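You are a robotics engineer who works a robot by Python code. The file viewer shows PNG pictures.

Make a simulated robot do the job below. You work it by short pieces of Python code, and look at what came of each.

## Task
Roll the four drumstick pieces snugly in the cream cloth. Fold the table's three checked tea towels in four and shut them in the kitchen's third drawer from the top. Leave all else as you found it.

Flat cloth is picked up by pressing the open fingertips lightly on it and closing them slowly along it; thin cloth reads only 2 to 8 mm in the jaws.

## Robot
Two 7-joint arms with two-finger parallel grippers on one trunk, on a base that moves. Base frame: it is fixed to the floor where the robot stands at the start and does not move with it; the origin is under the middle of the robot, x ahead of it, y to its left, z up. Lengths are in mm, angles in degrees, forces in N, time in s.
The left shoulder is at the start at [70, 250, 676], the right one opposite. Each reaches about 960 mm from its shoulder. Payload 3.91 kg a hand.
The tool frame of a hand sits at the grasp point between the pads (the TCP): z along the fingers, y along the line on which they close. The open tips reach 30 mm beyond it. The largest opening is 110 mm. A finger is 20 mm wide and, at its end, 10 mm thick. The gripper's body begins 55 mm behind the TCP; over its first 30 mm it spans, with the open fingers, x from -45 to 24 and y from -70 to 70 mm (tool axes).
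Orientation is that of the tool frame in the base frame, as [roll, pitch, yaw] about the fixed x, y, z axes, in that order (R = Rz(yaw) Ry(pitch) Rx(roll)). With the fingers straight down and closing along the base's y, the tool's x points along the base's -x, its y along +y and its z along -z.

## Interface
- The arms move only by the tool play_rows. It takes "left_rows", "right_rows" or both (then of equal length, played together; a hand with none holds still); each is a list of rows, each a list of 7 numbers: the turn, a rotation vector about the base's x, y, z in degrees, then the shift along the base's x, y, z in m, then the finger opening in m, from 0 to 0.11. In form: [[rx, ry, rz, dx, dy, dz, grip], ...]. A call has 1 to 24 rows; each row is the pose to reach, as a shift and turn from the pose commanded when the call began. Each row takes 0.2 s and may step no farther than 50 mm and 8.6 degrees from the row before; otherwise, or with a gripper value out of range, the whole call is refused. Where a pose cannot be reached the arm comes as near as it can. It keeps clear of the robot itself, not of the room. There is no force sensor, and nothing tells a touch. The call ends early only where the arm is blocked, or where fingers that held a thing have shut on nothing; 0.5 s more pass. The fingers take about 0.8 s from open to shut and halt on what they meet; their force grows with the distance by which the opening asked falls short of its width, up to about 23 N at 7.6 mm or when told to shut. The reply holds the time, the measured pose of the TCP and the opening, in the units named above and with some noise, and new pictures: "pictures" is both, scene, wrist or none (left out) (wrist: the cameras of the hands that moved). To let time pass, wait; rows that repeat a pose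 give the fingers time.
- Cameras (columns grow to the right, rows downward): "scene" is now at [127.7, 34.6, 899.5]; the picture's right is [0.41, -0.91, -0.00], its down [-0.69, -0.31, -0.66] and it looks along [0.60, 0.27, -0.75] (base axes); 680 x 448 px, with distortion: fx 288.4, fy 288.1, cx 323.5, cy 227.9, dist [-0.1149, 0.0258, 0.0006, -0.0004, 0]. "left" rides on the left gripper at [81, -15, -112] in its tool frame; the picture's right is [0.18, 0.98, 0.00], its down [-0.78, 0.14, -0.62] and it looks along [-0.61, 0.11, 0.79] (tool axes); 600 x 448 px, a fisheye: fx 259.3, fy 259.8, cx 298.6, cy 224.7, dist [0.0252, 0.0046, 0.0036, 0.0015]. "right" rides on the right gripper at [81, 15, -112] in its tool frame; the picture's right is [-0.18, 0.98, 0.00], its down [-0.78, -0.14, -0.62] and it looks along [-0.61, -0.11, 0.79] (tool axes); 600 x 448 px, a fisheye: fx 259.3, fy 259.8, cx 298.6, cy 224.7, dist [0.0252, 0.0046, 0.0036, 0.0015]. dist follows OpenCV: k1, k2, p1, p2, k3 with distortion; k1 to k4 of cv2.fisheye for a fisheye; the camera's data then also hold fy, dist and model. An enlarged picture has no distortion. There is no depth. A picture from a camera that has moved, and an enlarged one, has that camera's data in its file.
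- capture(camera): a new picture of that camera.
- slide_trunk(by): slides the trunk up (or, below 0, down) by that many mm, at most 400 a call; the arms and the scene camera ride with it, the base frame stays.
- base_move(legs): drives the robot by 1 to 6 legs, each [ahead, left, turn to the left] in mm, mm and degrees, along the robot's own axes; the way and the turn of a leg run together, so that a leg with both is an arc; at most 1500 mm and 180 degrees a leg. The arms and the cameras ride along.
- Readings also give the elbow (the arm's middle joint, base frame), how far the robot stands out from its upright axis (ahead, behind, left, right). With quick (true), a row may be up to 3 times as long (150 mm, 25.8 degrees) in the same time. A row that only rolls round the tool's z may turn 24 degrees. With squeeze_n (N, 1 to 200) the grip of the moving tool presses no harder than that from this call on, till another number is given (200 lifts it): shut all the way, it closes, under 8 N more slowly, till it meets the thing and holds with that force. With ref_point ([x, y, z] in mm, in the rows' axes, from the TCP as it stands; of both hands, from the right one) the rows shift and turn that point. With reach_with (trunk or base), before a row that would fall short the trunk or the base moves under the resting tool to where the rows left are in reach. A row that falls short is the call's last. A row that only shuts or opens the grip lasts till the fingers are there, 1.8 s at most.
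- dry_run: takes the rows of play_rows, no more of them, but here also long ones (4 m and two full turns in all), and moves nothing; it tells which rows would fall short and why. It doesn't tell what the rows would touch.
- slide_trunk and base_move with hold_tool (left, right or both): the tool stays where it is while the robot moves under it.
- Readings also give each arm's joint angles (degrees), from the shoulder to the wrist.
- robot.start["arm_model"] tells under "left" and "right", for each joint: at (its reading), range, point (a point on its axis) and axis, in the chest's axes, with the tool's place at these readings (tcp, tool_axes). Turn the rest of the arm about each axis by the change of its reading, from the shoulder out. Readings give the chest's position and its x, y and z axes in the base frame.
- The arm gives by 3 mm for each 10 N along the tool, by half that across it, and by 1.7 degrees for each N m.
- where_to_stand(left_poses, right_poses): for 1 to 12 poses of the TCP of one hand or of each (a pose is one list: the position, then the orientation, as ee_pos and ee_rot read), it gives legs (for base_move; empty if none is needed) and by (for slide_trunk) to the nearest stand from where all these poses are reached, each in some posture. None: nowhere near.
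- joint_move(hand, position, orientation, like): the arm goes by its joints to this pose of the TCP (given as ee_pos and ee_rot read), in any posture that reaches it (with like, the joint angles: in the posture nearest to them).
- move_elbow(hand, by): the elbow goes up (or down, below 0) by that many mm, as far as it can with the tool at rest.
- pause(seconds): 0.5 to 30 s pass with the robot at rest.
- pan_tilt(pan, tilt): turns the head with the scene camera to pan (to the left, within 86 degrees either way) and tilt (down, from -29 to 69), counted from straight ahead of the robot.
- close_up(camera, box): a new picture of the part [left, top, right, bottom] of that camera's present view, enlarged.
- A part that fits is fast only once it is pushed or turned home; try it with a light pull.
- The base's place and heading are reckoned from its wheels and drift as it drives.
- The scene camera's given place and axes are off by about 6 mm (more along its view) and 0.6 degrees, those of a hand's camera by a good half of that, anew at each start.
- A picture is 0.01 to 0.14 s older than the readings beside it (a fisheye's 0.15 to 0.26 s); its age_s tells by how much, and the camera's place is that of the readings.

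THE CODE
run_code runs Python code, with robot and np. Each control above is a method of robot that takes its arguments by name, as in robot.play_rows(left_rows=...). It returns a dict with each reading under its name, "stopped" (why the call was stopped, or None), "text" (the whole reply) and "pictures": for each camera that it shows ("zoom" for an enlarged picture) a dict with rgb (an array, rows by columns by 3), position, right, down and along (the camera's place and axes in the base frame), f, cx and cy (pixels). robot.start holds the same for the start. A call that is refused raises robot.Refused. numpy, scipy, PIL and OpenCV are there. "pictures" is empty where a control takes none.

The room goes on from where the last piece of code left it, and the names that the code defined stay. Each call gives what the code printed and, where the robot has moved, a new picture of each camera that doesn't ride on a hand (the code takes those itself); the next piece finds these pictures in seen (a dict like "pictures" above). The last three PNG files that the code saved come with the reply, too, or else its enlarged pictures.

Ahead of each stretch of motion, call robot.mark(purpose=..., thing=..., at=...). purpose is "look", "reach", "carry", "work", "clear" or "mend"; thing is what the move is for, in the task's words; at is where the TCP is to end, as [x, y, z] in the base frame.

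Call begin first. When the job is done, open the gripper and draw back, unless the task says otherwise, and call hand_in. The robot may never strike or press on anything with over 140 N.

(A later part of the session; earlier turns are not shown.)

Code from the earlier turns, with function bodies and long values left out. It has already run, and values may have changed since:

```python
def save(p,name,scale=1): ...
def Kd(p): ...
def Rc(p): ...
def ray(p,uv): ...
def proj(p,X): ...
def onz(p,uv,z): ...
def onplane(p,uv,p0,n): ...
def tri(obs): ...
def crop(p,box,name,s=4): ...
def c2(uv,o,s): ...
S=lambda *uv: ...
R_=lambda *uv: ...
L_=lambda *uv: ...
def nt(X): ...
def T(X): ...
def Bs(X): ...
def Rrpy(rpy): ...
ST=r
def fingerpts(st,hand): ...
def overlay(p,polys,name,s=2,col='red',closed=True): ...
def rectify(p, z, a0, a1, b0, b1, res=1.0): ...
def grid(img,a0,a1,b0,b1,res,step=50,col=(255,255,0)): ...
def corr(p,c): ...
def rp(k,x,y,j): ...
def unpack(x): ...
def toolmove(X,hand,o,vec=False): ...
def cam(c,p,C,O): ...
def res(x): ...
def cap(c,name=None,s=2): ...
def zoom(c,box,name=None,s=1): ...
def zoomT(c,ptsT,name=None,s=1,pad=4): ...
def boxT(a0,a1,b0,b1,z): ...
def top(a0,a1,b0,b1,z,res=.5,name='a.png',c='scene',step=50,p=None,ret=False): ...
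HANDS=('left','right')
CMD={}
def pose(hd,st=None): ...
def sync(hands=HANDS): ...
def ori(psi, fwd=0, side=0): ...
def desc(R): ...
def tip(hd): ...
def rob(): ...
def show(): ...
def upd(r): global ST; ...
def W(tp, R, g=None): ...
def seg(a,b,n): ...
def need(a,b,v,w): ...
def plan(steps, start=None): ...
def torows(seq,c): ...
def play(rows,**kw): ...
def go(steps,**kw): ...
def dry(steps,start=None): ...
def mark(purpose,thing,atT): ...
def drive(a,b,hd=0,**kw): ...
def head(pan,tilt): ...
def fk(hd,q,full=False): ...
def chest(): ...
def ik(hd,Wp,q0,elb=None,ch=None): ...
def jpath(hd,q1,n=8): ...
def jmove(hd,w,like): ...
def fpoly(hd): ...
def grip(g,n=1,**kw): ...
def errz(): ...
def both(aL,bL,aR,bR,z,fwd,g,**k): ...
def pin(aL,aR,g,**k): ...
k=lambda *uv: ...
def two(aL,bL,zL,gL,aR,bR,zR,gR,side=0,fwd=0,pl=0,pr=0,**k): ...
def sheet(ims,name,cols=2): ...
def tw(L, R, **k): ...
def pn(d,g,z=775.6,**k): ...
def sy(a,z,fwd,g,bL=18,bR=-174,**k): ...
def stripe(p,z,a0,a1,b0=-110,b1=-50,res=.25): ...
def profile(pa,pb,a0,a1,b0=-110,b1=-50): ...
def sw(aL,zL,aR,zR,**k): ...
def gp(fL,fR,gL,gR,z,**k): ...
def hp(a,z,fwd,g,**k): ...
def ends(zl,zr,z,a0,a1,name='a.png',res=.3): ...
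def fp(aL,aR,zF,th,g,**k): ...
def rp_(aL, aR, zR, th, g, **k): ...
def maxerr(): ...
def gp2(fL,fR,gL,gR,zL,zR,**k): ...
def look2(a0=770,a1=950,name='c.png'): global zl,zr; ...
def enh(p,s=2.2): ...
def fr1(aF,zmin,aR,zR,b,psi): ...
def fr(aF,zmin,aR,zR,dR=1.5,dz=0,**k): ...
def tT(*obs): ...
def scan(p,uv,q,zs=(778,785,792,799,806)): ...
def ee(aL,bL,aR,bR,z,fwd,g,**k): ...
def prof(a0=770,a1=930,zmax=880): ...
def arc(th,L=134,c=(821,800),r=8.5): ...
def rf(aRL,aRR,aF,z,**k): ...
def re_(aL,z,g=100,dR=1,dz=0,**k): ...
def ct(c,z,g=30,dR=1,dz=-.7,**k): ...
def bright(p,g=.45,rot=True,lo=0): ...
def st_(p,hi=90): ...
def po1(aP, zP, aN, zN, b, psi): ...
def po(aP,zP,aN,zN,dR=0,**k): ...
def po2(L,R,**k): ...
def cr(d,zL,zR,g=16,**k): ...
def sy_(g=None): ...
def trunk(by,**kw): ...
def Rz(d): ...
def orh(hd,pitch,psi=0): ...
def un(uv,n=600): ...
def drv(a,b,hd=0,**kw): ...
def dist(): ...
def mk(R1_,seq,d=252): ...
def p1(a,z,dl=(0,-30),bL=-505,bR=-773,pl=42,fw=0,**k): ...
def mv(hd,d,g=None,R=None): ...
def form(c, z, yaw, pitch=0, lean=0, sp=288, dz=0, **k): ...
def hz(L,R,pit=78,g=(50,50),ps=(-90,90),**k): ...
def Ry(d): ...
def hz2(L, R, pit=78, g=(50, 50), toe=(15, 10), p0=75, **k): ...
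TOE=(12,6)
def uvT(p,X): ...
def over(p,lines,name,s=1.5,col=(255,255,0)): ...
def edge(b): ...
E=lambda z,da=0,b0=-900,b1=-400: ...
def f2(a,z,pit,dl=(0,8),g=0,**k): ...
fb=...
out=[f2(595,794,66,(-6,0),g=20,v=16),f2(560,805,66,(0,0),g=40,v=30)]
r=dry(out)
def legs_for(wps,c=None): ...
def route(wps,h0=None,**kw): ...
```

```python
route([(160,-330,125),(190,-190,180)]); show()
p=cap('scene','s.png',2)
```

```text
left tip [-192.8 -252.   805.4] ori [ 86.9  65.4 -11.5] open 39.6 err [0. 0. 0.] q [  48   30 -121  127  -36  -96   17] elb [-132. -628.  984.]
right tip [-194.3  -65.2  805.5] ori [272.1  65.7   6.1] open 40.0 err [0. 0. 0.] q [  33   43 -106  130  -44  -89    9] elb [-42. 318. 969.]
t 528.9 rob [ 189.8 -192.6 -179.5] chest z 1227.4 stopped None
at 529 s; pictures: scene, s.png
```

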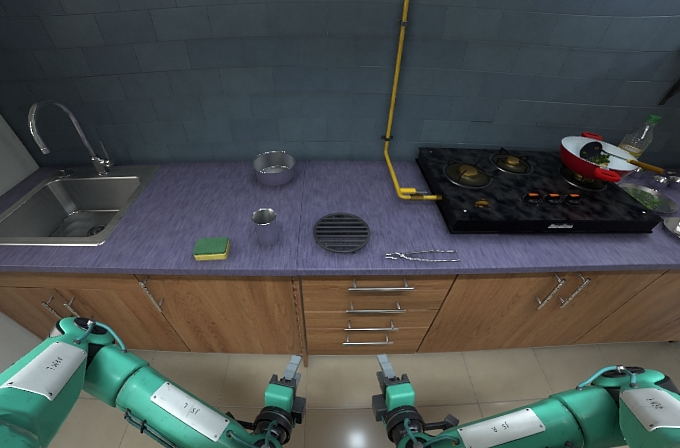

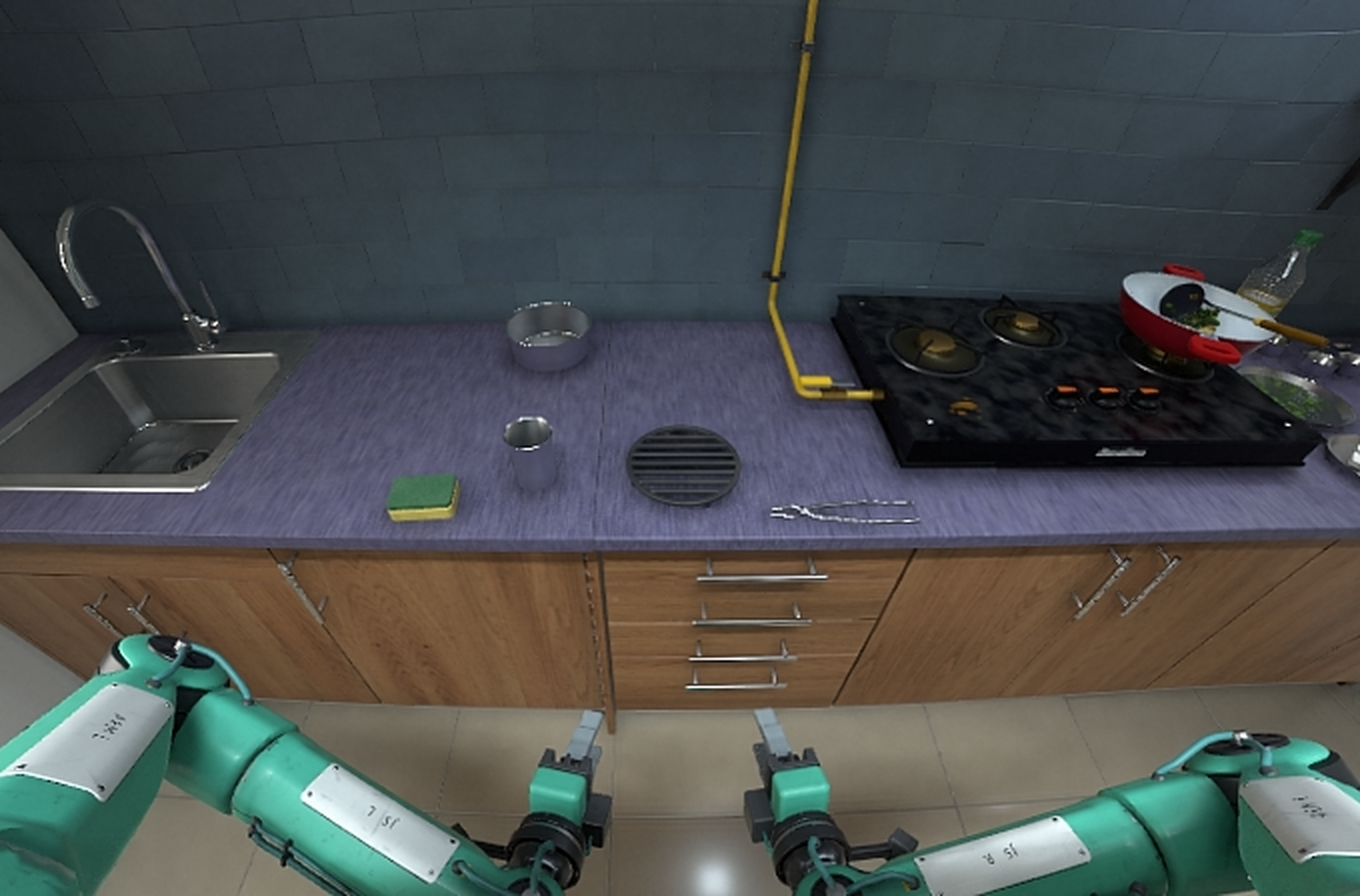

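```python
zA=zoom('scene',[290,265,470,375],'a.png',1.5)
mark('reach','third drawer from the top',(-170,-65,500))
trunk(-310); show()
zB0=cap('scene','s.png',2)
pr=cap('right','r.png',1.5)
```

```text
left tip [-192.6 -251.8  496. ] ori [ 86.9  65.4 -11.5] open 39.6 err [0. 0. 0.] q [  48   30 -121  127  -36  -96   17] elb [-132. -628.  674.]
right tip [-194.4  -64.5  495.8] ori [272.1  65.7   6. ] open 40.0 err [0. 0. 0.] q [  33   43 -105  130  -44  -89    9] elb [-43. 318. 659.]
t 533.0 rob [ 189.8 -192.6 -179.5] chest z 916.9 stopped None
at 533 s; pictures: scene, a.png, s.png, r.png
```

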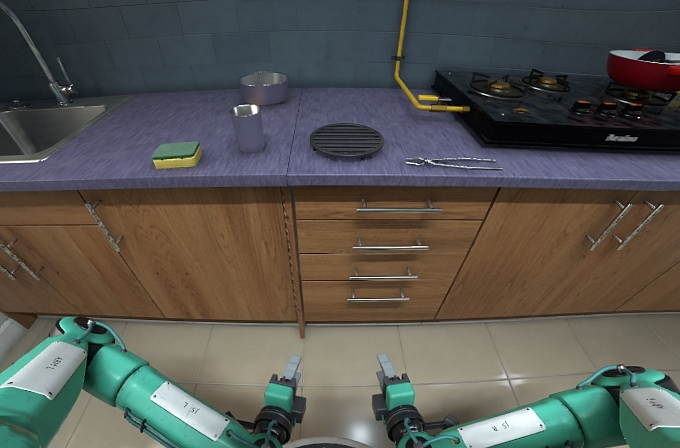

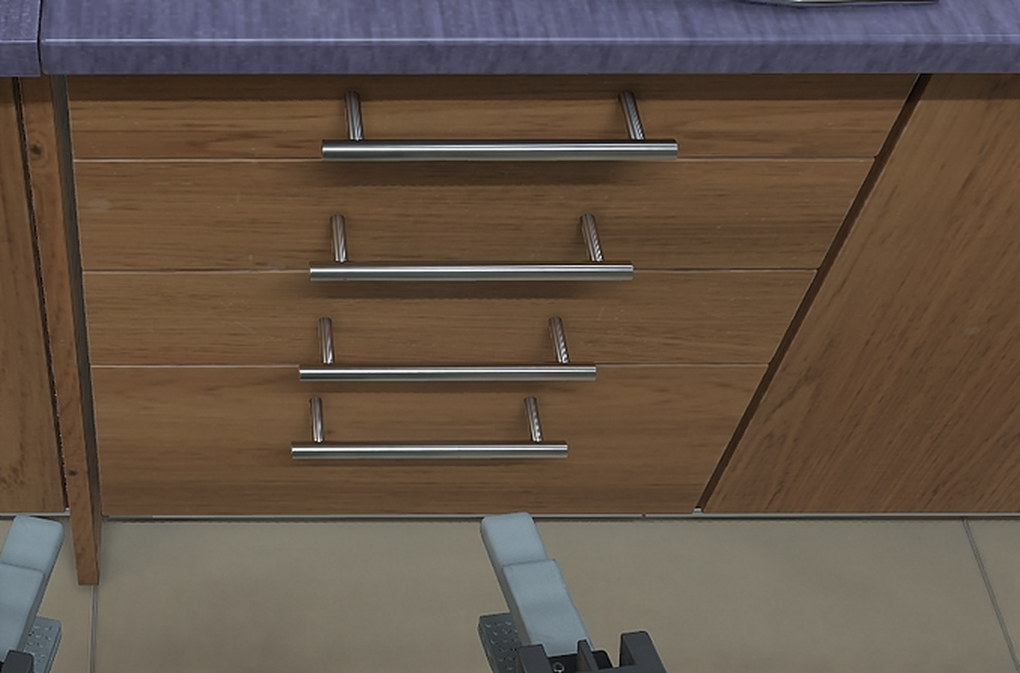

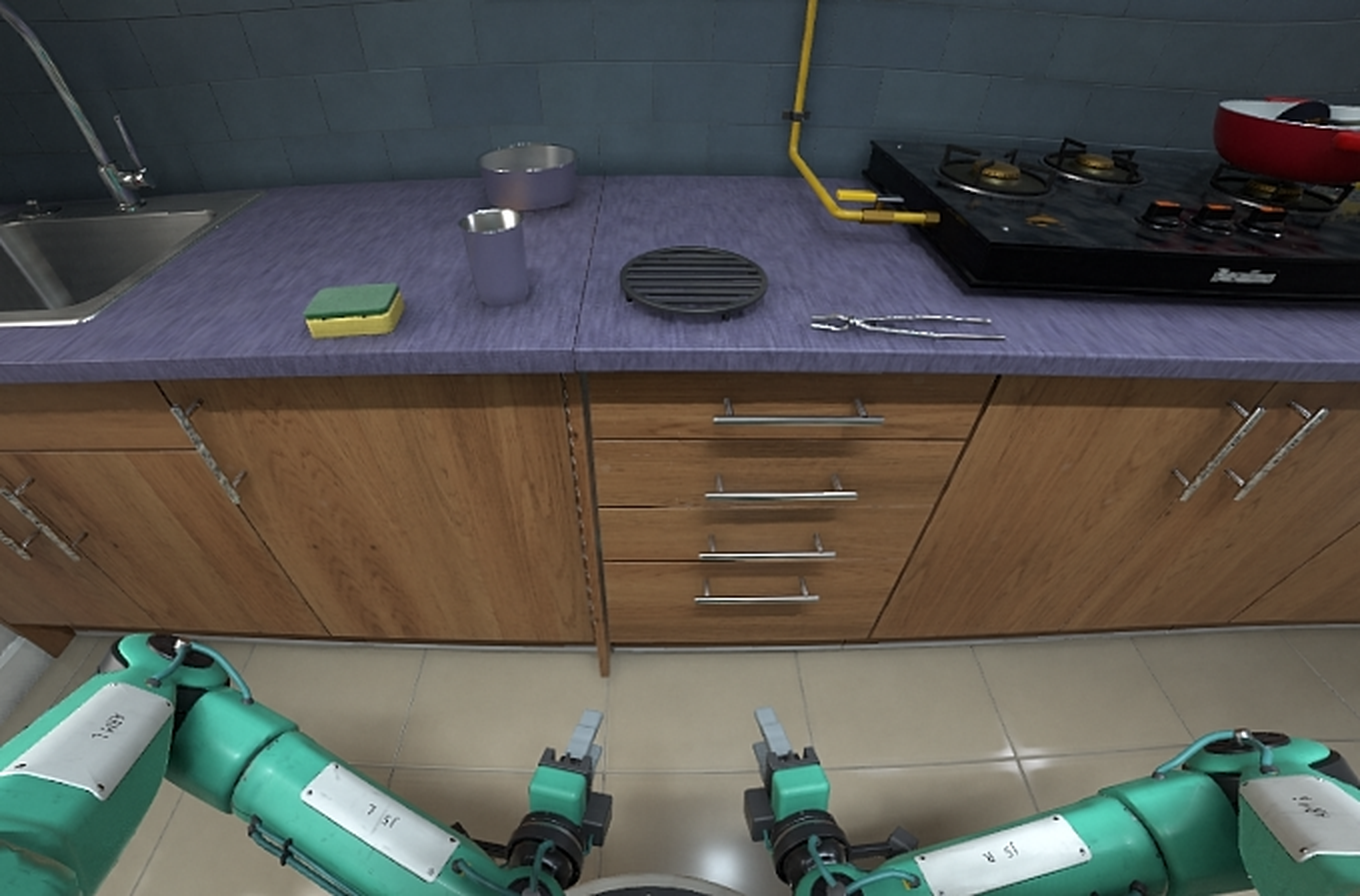

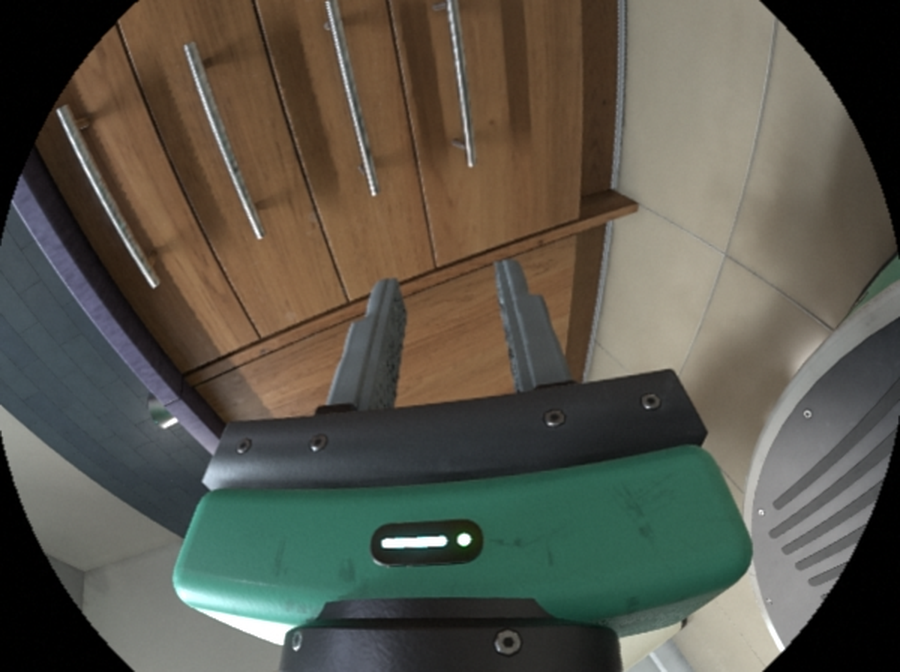

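```python
zB=zoom('scene',[290,190,500,335],'b.png',1.5)
print(zA['rgb'].shape,zB['rgb'].shape)
A=lambda u,v:(u/1.5-.17,v/1.5-.17)
print('left end A+r',tT((zA,A(300,373)),(pr,A(375,194))))
print('left end s+r',tT((zB0,(349.5,277.5)),(pr,A(375,194))))
print('right end A+s',tT((zA,A(596,373)),(zB0,(417.3,277))))
print('left end A+s',tT((zA,A(300,373)),(zB0,(349.5,277.5))))
print('drawer3 top left',tT((zA,A(83,271)),(pr,A(348,302))),'bottom left',tT((zA,A(91,366)),(pr,A(436,267))))
print('top right',tT((zA,A(816,270)),(zB0,(466.5,253.5))))
```

```text
(449, 680, 3) (449, 680, 3)
left end A+r (array([-455., -115.,  467.]), [0.8, 0.8])
left end s+r (array([-459.6, -116.9,  466. ]), [0.9, 0.9])
right end A+s (array([-450.7,   80.1,  475.6]), [1.5, 1.5])
left end A+s (array([-447.6, -118.1,  480.9]), [1.3, 1.3])
drawer3 top left (array([-495. , -259.5,  530.8]), [2.1, 2.1]) bottom left (array([-494.5, -259. ,  403.2]), [2.5, 2.5])
top right (array([-500.2,  230.4,  521.2]), [0.5, 0.5])
at 533 s; pictures: b.png
```

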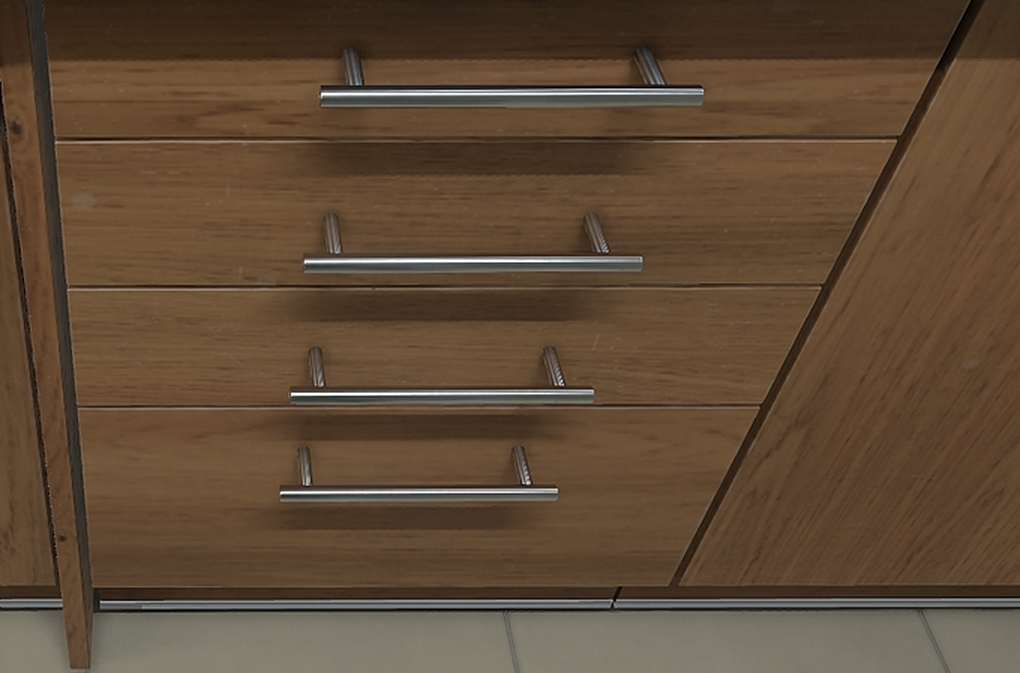

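```python
RH=orh(180,70,90)
ap=[dict(right=W((-400,-17,488),RH,40),left=mv('left',(0,-130,40)))]
r=dry(ap+[dict(right=W((-477,-17,460),RH,40)),dict(right=W((-90,-17,460),RH,40))])
r=dry(ap)
if 'every row' in r['text']:
    mark('reach','third drawer from the top',(-372,-17,498))
    go(ap); show()
    pr2=cap('right','r.png',1.5); zB=zoom('scene',[290,190,500,335],'b.png',1.5)
```

```text
17 rows; every row is in reach
5 rows; every row is in reach
left tip [-192.8 -381.7  535.1] ori [ 87.   65.4 -11.5] open 39.6 err [-0.2  0.1 -0.9] q [  52   56 -123  138  -45  -81   19] elb [ -53. -765.  764.]
right tip [-400.3  -16.9  487.7] ori [269.9  70.1   0.1] open 40.0 err [-0.3  0.2 -0.4] q [ 46  42 -95 109 -30 -72  15] elb [-99. 315. 701.]
t 534.6 rob [ 189.9 -192.6 -179.5] chest z 917.6 stopped None
at 535 s; pictures: scene, r.png, b.png
```

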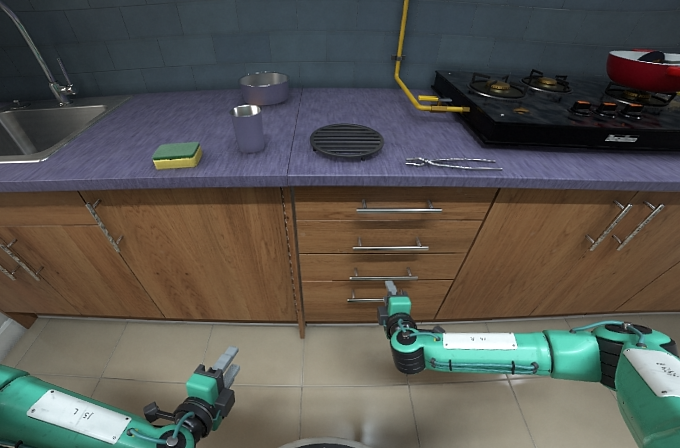

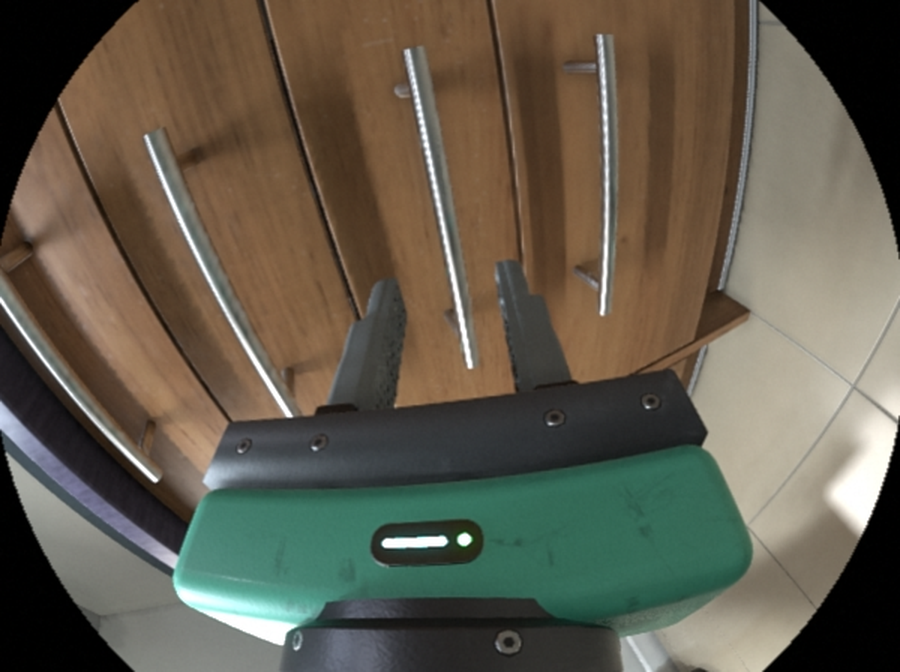

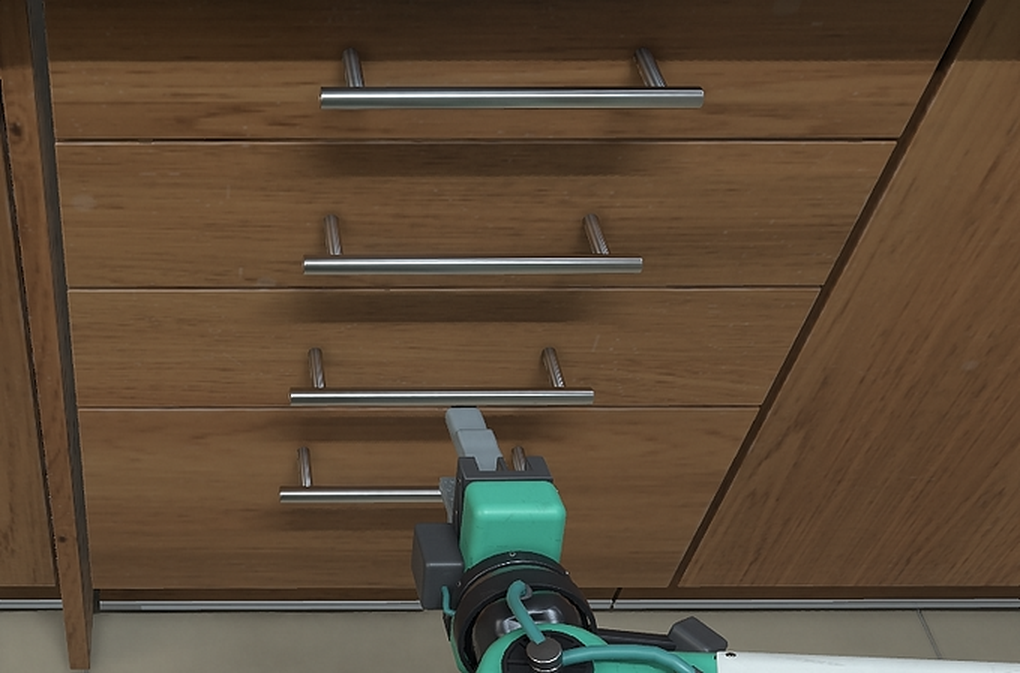

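```python
print(tT((zB,A(290,396)),(pr2,A(472,368))), tT((zB,A(593,395)),(pr2,A(414,48))), tT((pr,A(375,194)),(pr2,A(472,368))))
print('posts',tT((zB,A(315,351)),(pr2,A(449,315))),tT((zB,A(548,351)),(pr2,A(398,91))))
```

```text
(array([-456. , -116.8,  468.9]), [0.4, 0.4]) (array([-458.6,   83.1,  465.7]), [0.4, 0.4]) (array([-453.1, -113.6,  468.8]), [1.2, 1.2])
posts (array([-495.6,  -96.5,  467.4]), [1.1, 1.1]) (array([-493.6,   61.9,  469.2]), [1.2, 1.2])
at 535 s; pictures: none, as the robot has not moved
```

```python
mark('reach','third drawer from the top',(-448,-17,471))
go([dict(right=W((-476,-17,460.4),RH,30),v=28)])
grip(dict(right=0)); show()
if 7<ST['right_opening']<16:
    mark('work','third drawer from the top',(-168,-17,471))
    ok=go([dict(right=W((-456,-17,460.4),RH,0),v=10),dict(right=W((-196,-16,460.4),RH,0),v=26)]); show()
p=cap('scene','s.png',2); pr=cap('right','r.png',1.5)
```

```text
left tip [-192.6 -382.   535.3] ori [ 87.   65.4 -11.5] open 39.6 err [ 0.  -0.2 -0.7] q [  52   57 -123  138  -45  -81   19] elb [ -52. -765.  763.]
right tip [-475.8  -17.   458.7] ori [269.8  69.9   0. ] open 11.8 err [ 0.2  0.  -1.7] q [ 48  37 -94  95 -28 -62  17] elb [-126.  286.  697.]
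t 536.7 rob [ 189.8 -192.6 -179.5] chest z 917.4 stopped None
left tip [-192.1 -381.9  535.4] ori [ 87.   65.4 -11.5] open 39.6 err [ 0.5 -0.1 -0.6] q [  52   56 -123  138  -45  -81   19] elb [ -52. -765.  764.]
right tip [-195.7  -16.3  461.4] ori [269.6  70.2  -0. ] open 11.8 err [ 0.3 -0.3  0.9] q [  28   46 -104  123  -51  -90   17] elb [-15. 332. 658.]
t 539.7 rob [ 189.9 -192.7 -179.5] chest z 917.8 stopped None
at 540 s; pictures: scene, s.png, r.png
```

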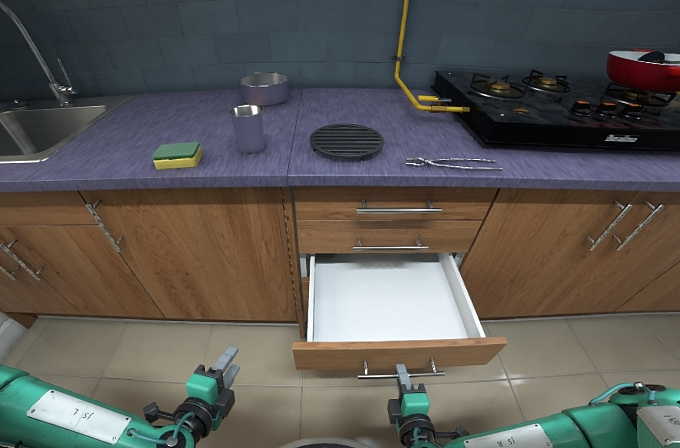

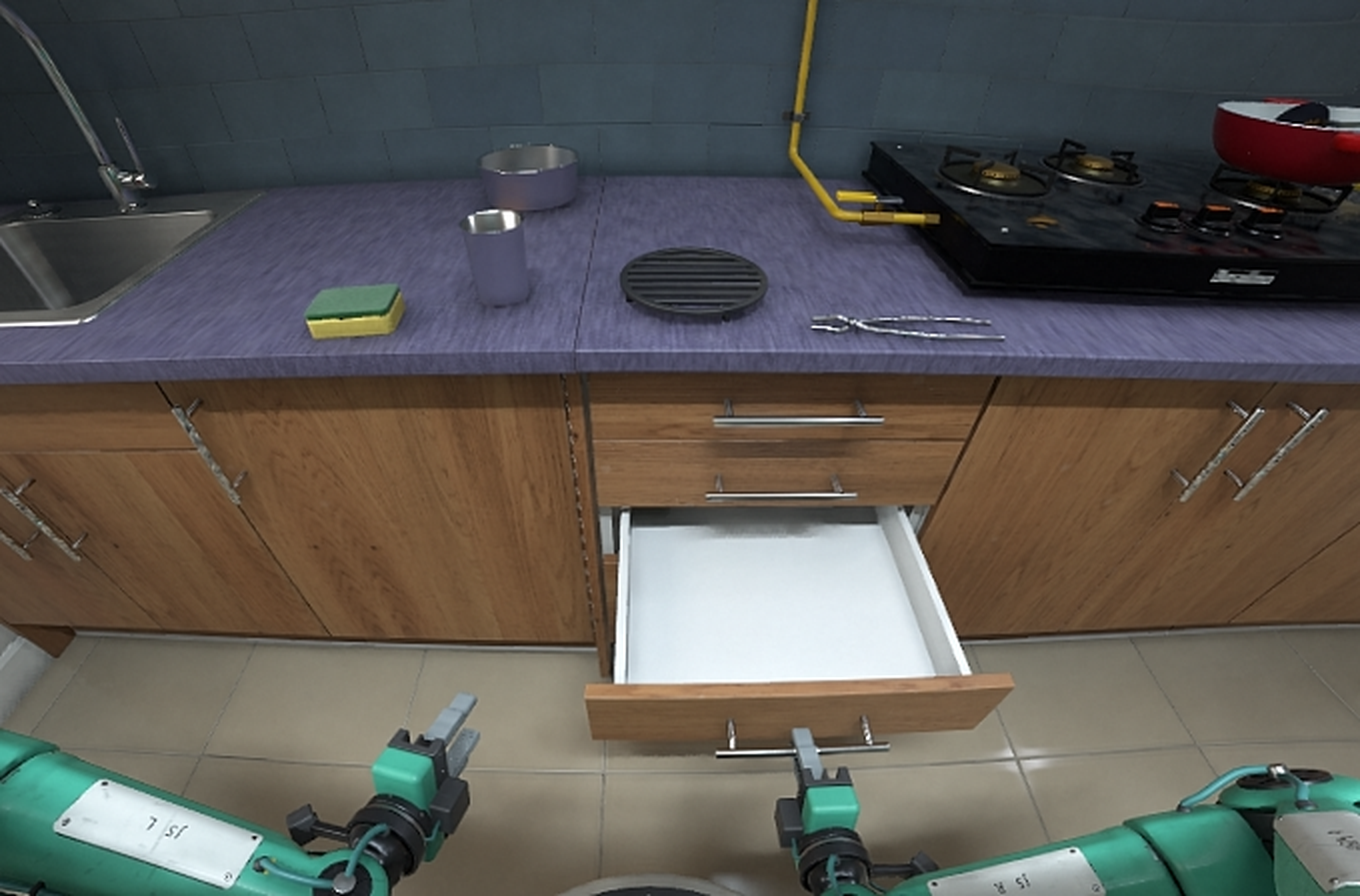

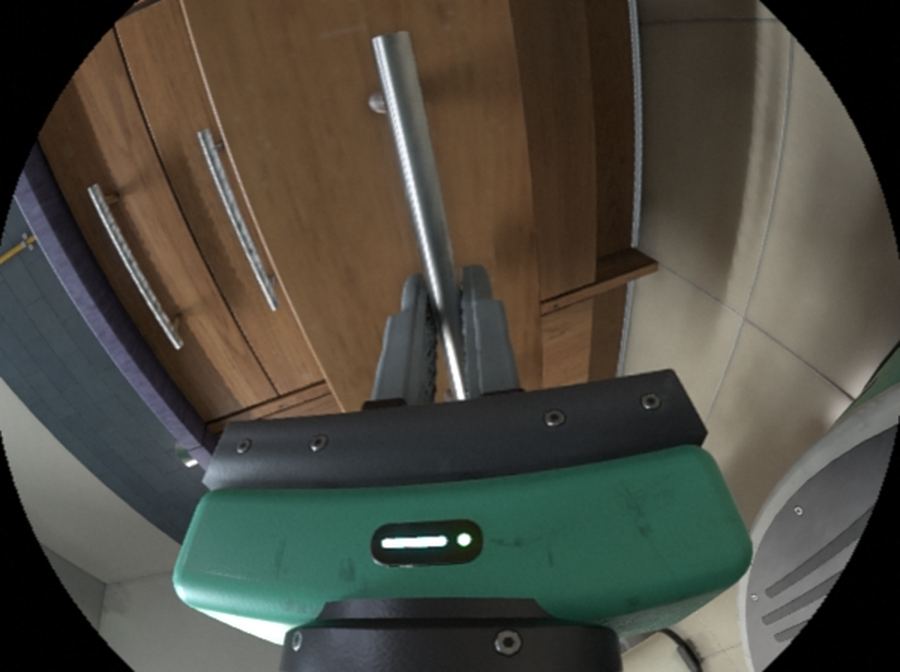

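```python
mark('work','third drawer from the top',(-70,-16,471))
for a in (-161,-128,-98):
    ok=go([dict(right=W((a,-16,460.4),RH,0),v=12)])
    e=pose('right')[0]-CMD['right'][0]; pr=cap('right')
    # bar end in the hand camera shows any slip
    print(a,ok,e.round(1),ST['right_opening'])
    if not ok or e[0]<-2 or ST['right_opening']<10: break
p=cap('scene','s.png',2); pr=cap('right','r.png',1.5)
```

```text
-161 True [-0.2 -0.1  1.4] 11.8
-128 True [-0.8 -0.2  1.5] 11.8
-98 True [-0.5 -0.1  1.9] 11.8
at 543 s; pictures: scene, s.png, r.png
```

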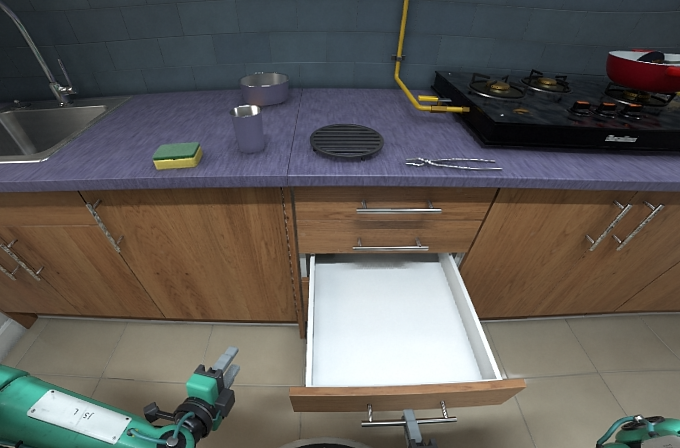

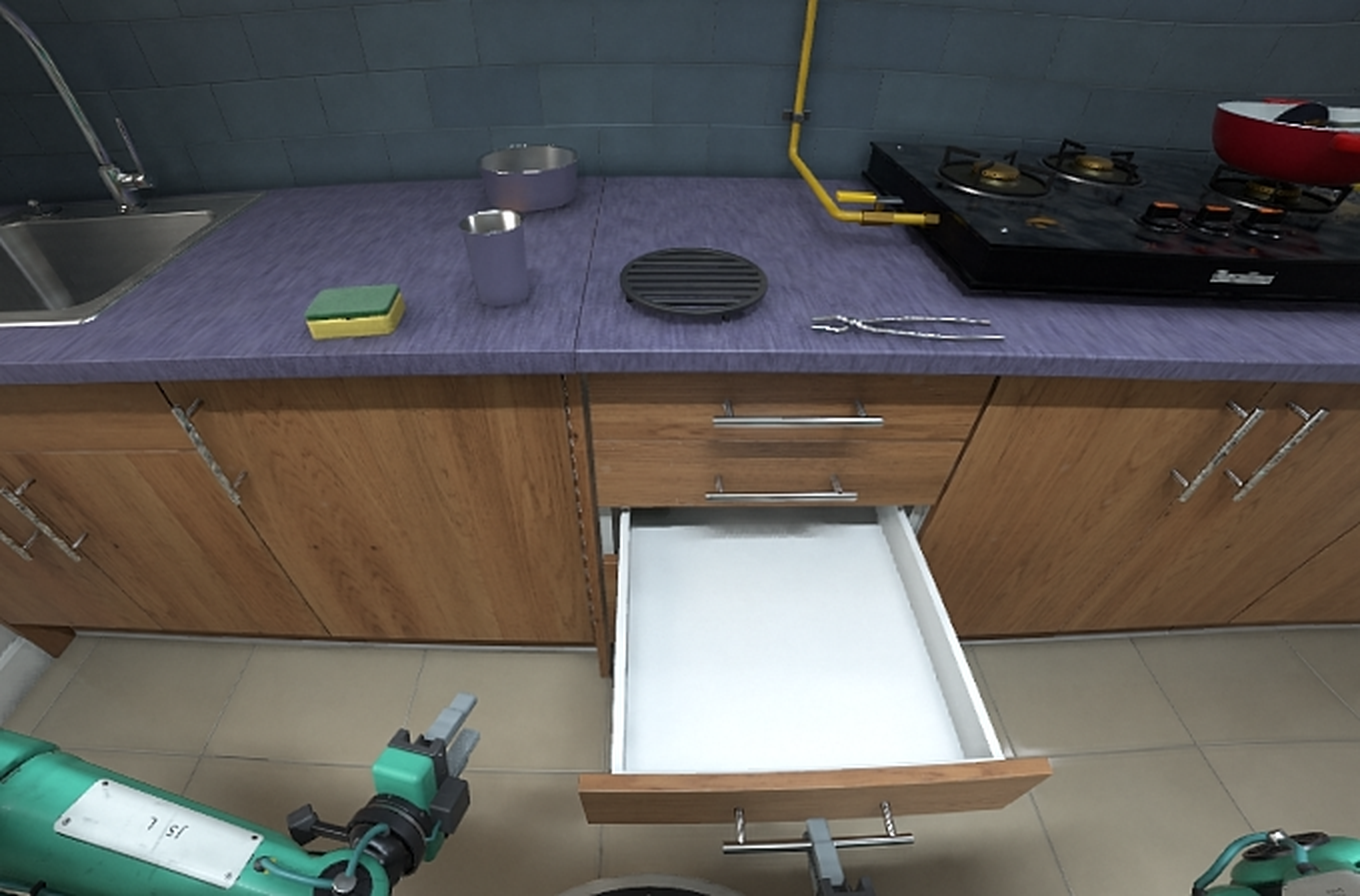

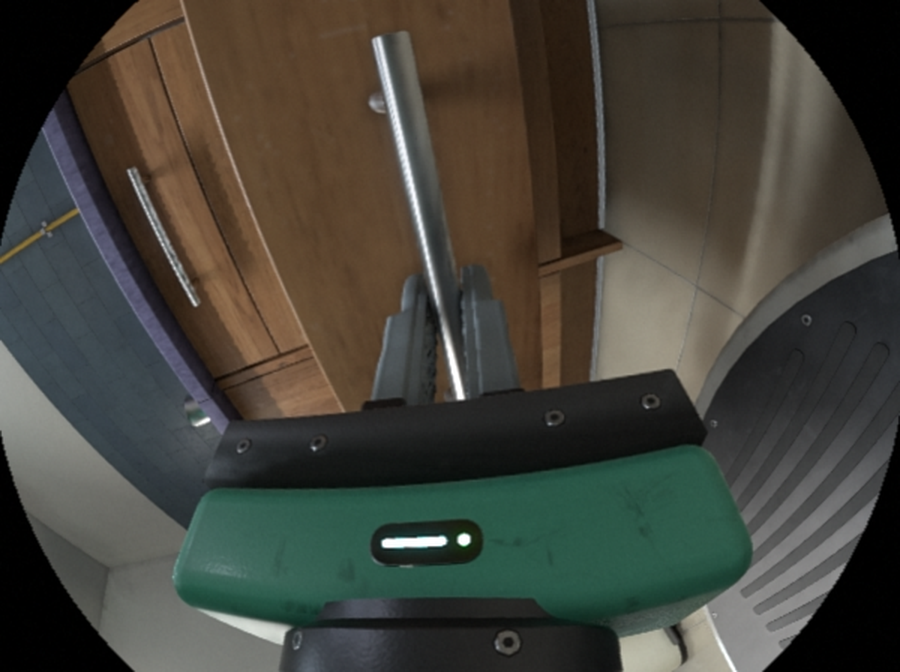

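```python
def onb(p,uv,b):
    v=np.array([T(x) for x in ray(p,np.array(uv,float))]); o=T(np.array(p['position'],float)); return o+v*((b-o[1])/v[:,1])[:,None]
pD=p
print('left wall',T(onz(p,[(315,256),(310.5,385)],500)).round(),T(onz(p,[(315,256),(310.5,385)],425)).round())
def rel(w,c=None):   # waypoint given for a robot at (0,0) heading 0 -> table frame
    c=rob() if c is None else c; Z=Rz(c[2]); return (Z@w[0]+[c[0],c[1],0],Z@w[1],w[2])
def rels(s,c=None): return {k:(rel(v,c) if k in HANDS else v) for k,v in s.items()}
mark('clear','third drawer from the top',(-165,-70,620))
grip(dict(right=32))
st=[dict(right=W((-58,-16,476),RH,40),v=25),dict(right=W((-62,-25,570),orh(180,62,90),44),left=mv('left',(0,10,55))),rels(hz2((385,62,600),(385,-128,600),62,46,TOE))]
r=dry(st)
if 'every row' in r['text']:
    go(st); show()
zD=zoom('scene',[280,240,540,430],'a.png',1.5)
```

```text
left wall [[-514. -218.  500.]
 [-150. -221.  500.]] [[-580. -221.  425.]
 [-174. -224.  425.]]
9 rows; left hand would fall short: row 5, 6, 7, 8 (row 5: joint 4 at its end (1 is at the shoulder); short by 13.0 mm and 0.0 degrees; another posture of the arm reaches the last pose; with reach_with the robot looks for a place from which the rows are in reach)
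right hand would fall short: row 5, 6, 7, 8, 9 (row 5: joint 4 at its end (1 is at the shoulder); short by 17.0 mm and 1.0 degrees; the last pose is in reach with the trunk moved by 50.0 mm; with reach_with the robot looks for a place from which the rows are in reach)
at 544 s; pictures: scene, a.png
```

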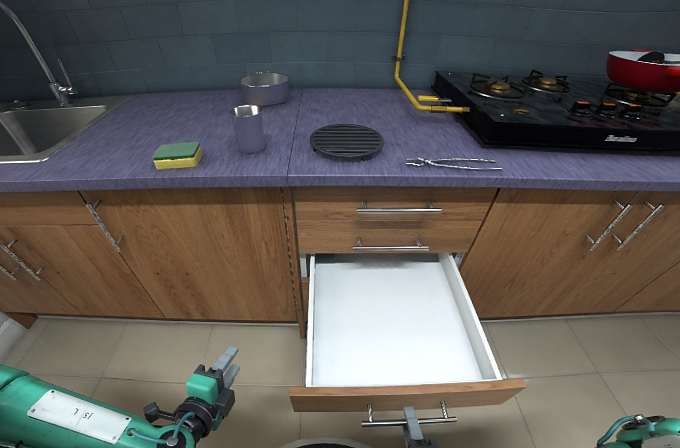

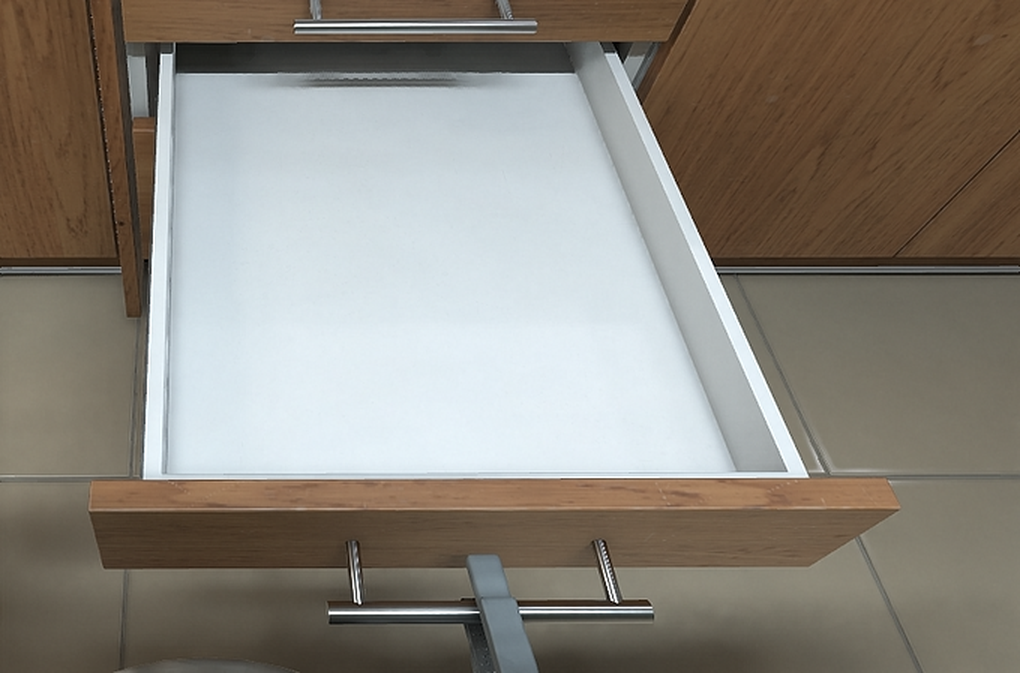

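```python
print('left floor',T(onz(zD,[A(176,75),A(168,470)],425)).round(),'left top',T(onz(zD,[A(172,45),A(162,470)],505)).round())
print('front top',T(onz(zD,[A(92,481),A(888,479),A(89,511),A(901,509)],529)).round())
for b in (188,192): print(b,'floor',onb(zD,[A(577,75),A(736,470)],b).round(),'top',onb(zD,[A(600,43),A(788,470)],b).round())
st=[dict(right=W((-55,-16,477),RH,42),v=25)]
r=dry(st)
if 'every row' in r['text']:
    go(st); trunk(310); show()
    st=[rels(hz2((385,62,790),(385,-128,790),72,46,TOE))]
    r=dry(st)
    if 'every row' in r['text']: go(st); show()
```

```text
left floor [[-546. -219.  425.]
 [-177. -218.  425.]] left top [[-516. -221.  505.]
 [-151. -219.  505.]]
front top [[-137. -261.  529.]
 [-138.  229.  529.]
 [-121. -262.  529.]
 [-121.  228.  529.]]
188 floor [[-541.  188.  432.]
 [-172.  188.  436.]] top [[-528.  188.  495.]
 [-153.  188.  499.]]
192 floor [[-547.  192.  424.]
 [-175.  192.  429.]] top [[-534.  192.  488.]
 [-155.  192.  492.]]
2 rows; every row is in reach
left tip [-192.7 -382.4  844.4] ori [ 86.9  65.4 -11.5] open 39.6 err [0. 0. 0.] q [  52   56 -123  138  -45  -81   19] elb [ -52. -765. 1074.]
right tip [-56.2 -16.4 785.6] ori [270.2  69.7   0.1] open 41.8 err [0. 0. 0.] q [  12   46 -109  128  -70  -99   14] elb [ 67. 336. 943.]
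t 548.9 rob [ 189.9 -192.7 -179.5] chest z 1228.1 stopped None
4 rows; every row is in reach
left tip [-194.8 -257.1  791.1] ori [ 87.   71.7 -11.2] open 45.6 err [-0.2  0.6  1.1] q [  42   32 -118  122  -46  -94   16] elb [-102. -637.  962.]
right tip [-195.4  -66.9  791. ] ori [271.4  72.    6.1] open 44.8 err [0.7 0.8 0.9] q [  26   42 -101  124  -54  -85   11] elb [-11. 315. 948.]
t 550.9 rob [ 189.8 -192.6 -179.5] chest z 1227.4 stopped None
at 551 s; pictures: scene
```

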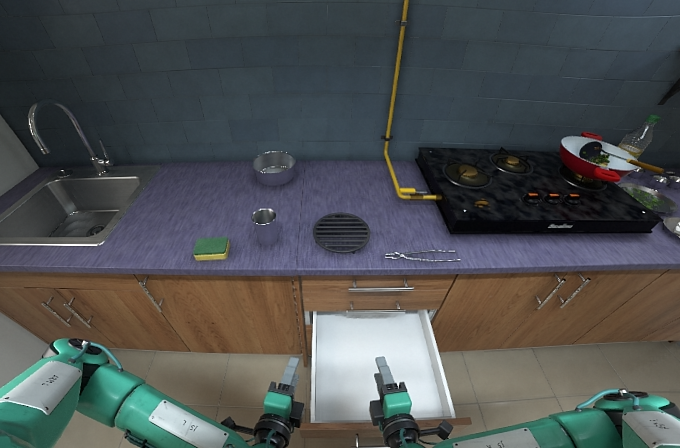

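```python
mark('reach','red checked tea towel',(545,-555,800))
route([(170,-380,125),(115,-555,55),(168,-646,0)],h0=180); show()
pz=top(540,860,-820,-480,781,res=.4,name='a.png')
zl=zoom('left',[230,20,400,260]); zr=zoom('right',[210,20,380,260])
over(zl,[E(777),E(753)],'l.png',1.3); over(zr,[E(777),E(753)],'r.png',1.3)
```

```text
left tip [ 560.7 -586.3  791. ] ori [266.7 -71.7  12. ] open 45.6 err [0. 0. 0.] q [  42   32 -118  122  -46  -94   16] elb [ 474. -205.  962.]
right tip [ 558.6 -775.9  791.6] ori [ 91.1 -72.   -5.4] open 44.8 err [0. 0. 0.] q [  26   42 -101  124  -54  -85   11] elb [  369. -1156.   948.]
t 559.4 rob [ 173.8 -648.4   -0.9] chest z 1227.4 stopped None
at 559 s; pictures: scene, a.png, l.png, r.png
```

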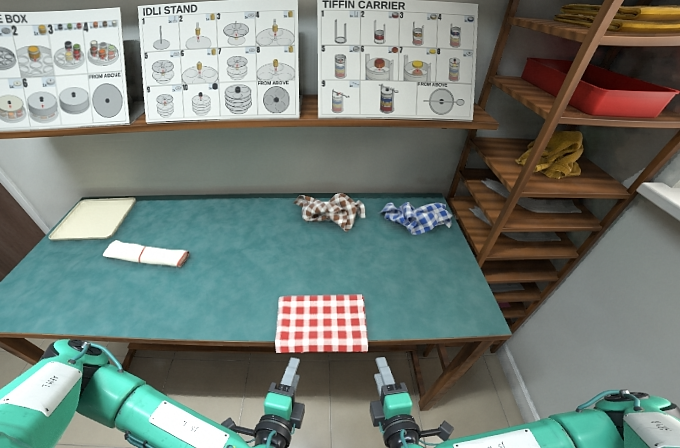

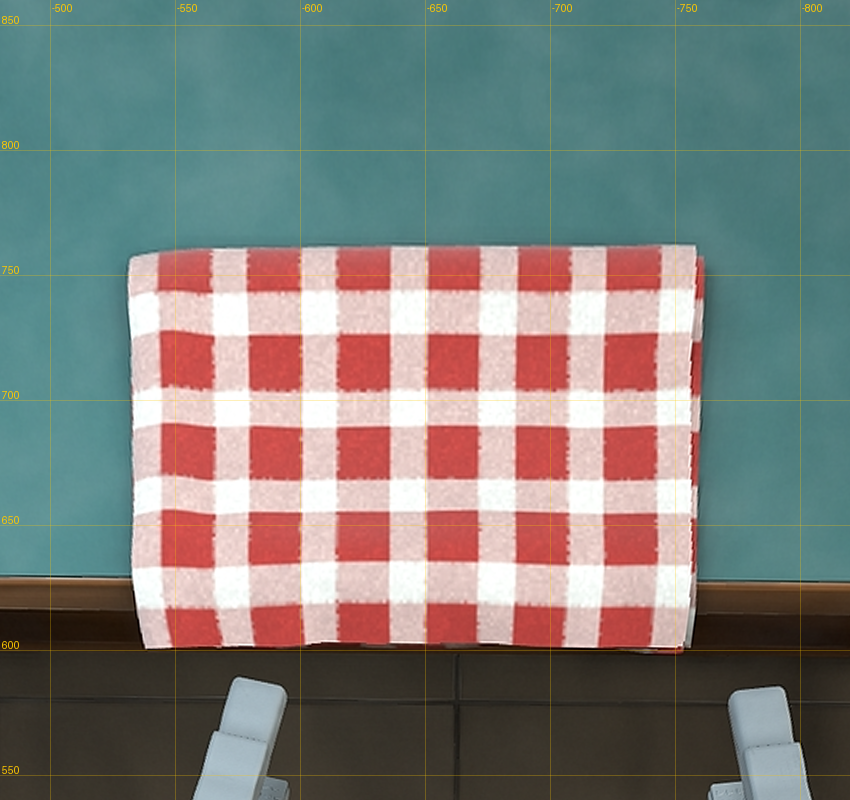

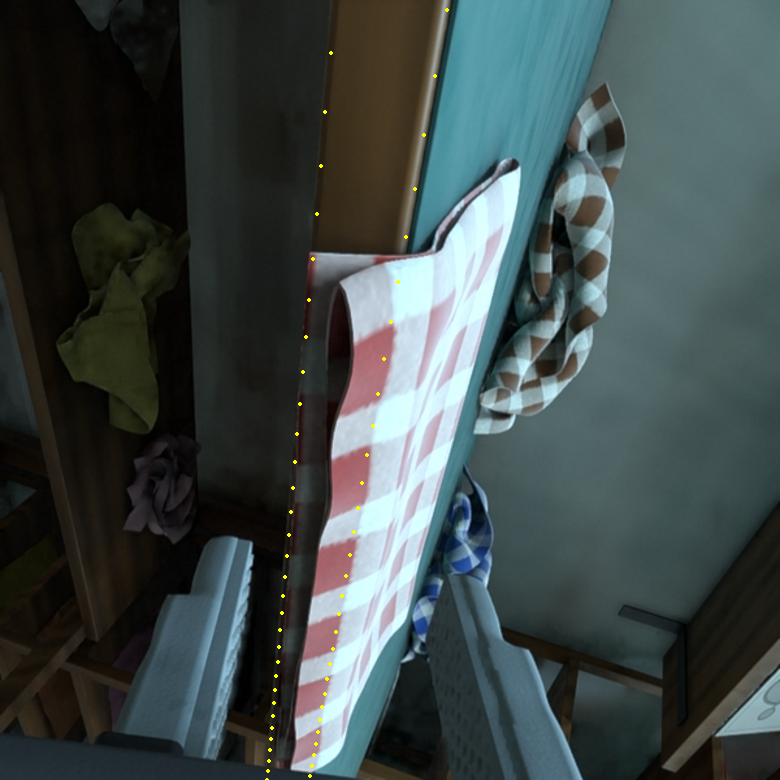

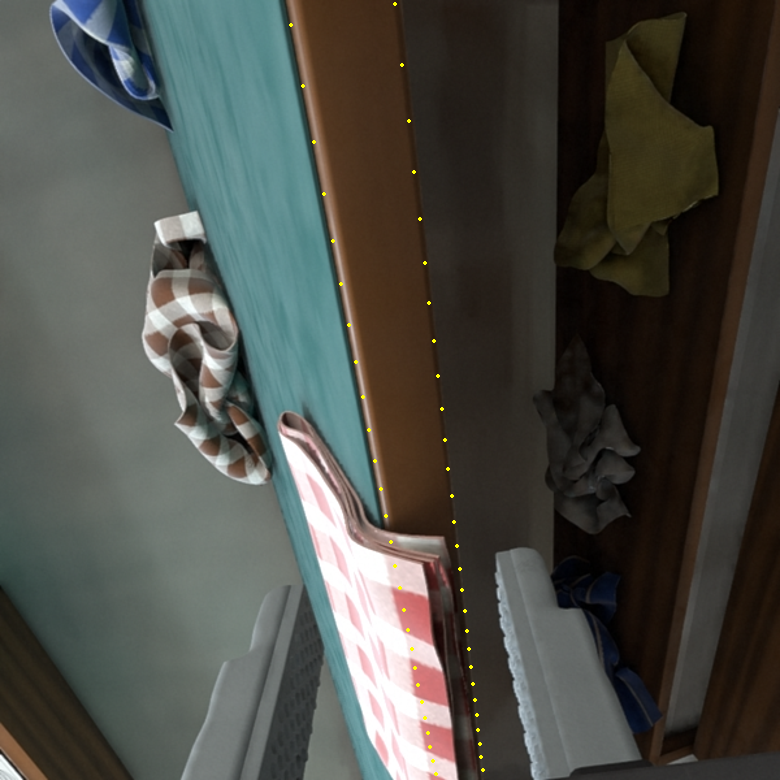

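```python
def edge_grip(bL,bR,aL,aR,z0=772,zc=781,pit=77,pre=True):
    # aL,aR: table edge at the two hands
    S=lambda da,z,g,**k: hz2((aL+da,bL,z),(aR+da,bR,z),pit,g,TOE,**k)
    st=([S(-38,z0+2,52,v=30)] if pre else [])+[S(1.2,z0,52,v=20),S(0,z0+10,46,n=2),S(-1.5,z0+20,36,n=2),S(-3.5,zc+4,16,n=2),S(-4.5,zc,0,n=3)]
    return st
st=edge_grip(-553,-740,630,629)
r=dry(st)
if 'every row' in r['text']:
    mark('reach','red checked tea towel',(597,-547,788))
    go(st); show()
    zl=zoom('left',[230,100,400,280],'l.png'); zr=zoom('right',[210,100,380,280],'r.png')
    pz=top(540,800,-800,-500,781,res=.4,name='a.png')
```

```text
13 rows; every row is in reach
left tip [ 625.6 -552.9  780.8] ori [266.9 -76.6  11.3] open 13.0 err [ 0.   0.  -0.2] q [  46   36 -118  116  -48  -87   22] elb [ 483. -181.  989.]
right tip [ 625.5 -739.8  782.7] ori [ 91.3 -77.4  -5.6] open 4.8 err [1.  0.3 1.4] q [ 29  36 -98 114 -54 -82  12] elb [  401. -1118.   933.]
t 562.6 rob [ 173.9 -648.4   -0.9] chest z 1227.9 stopped None
at 563 s; pictures: scene, l.png, r.png, a.png
```

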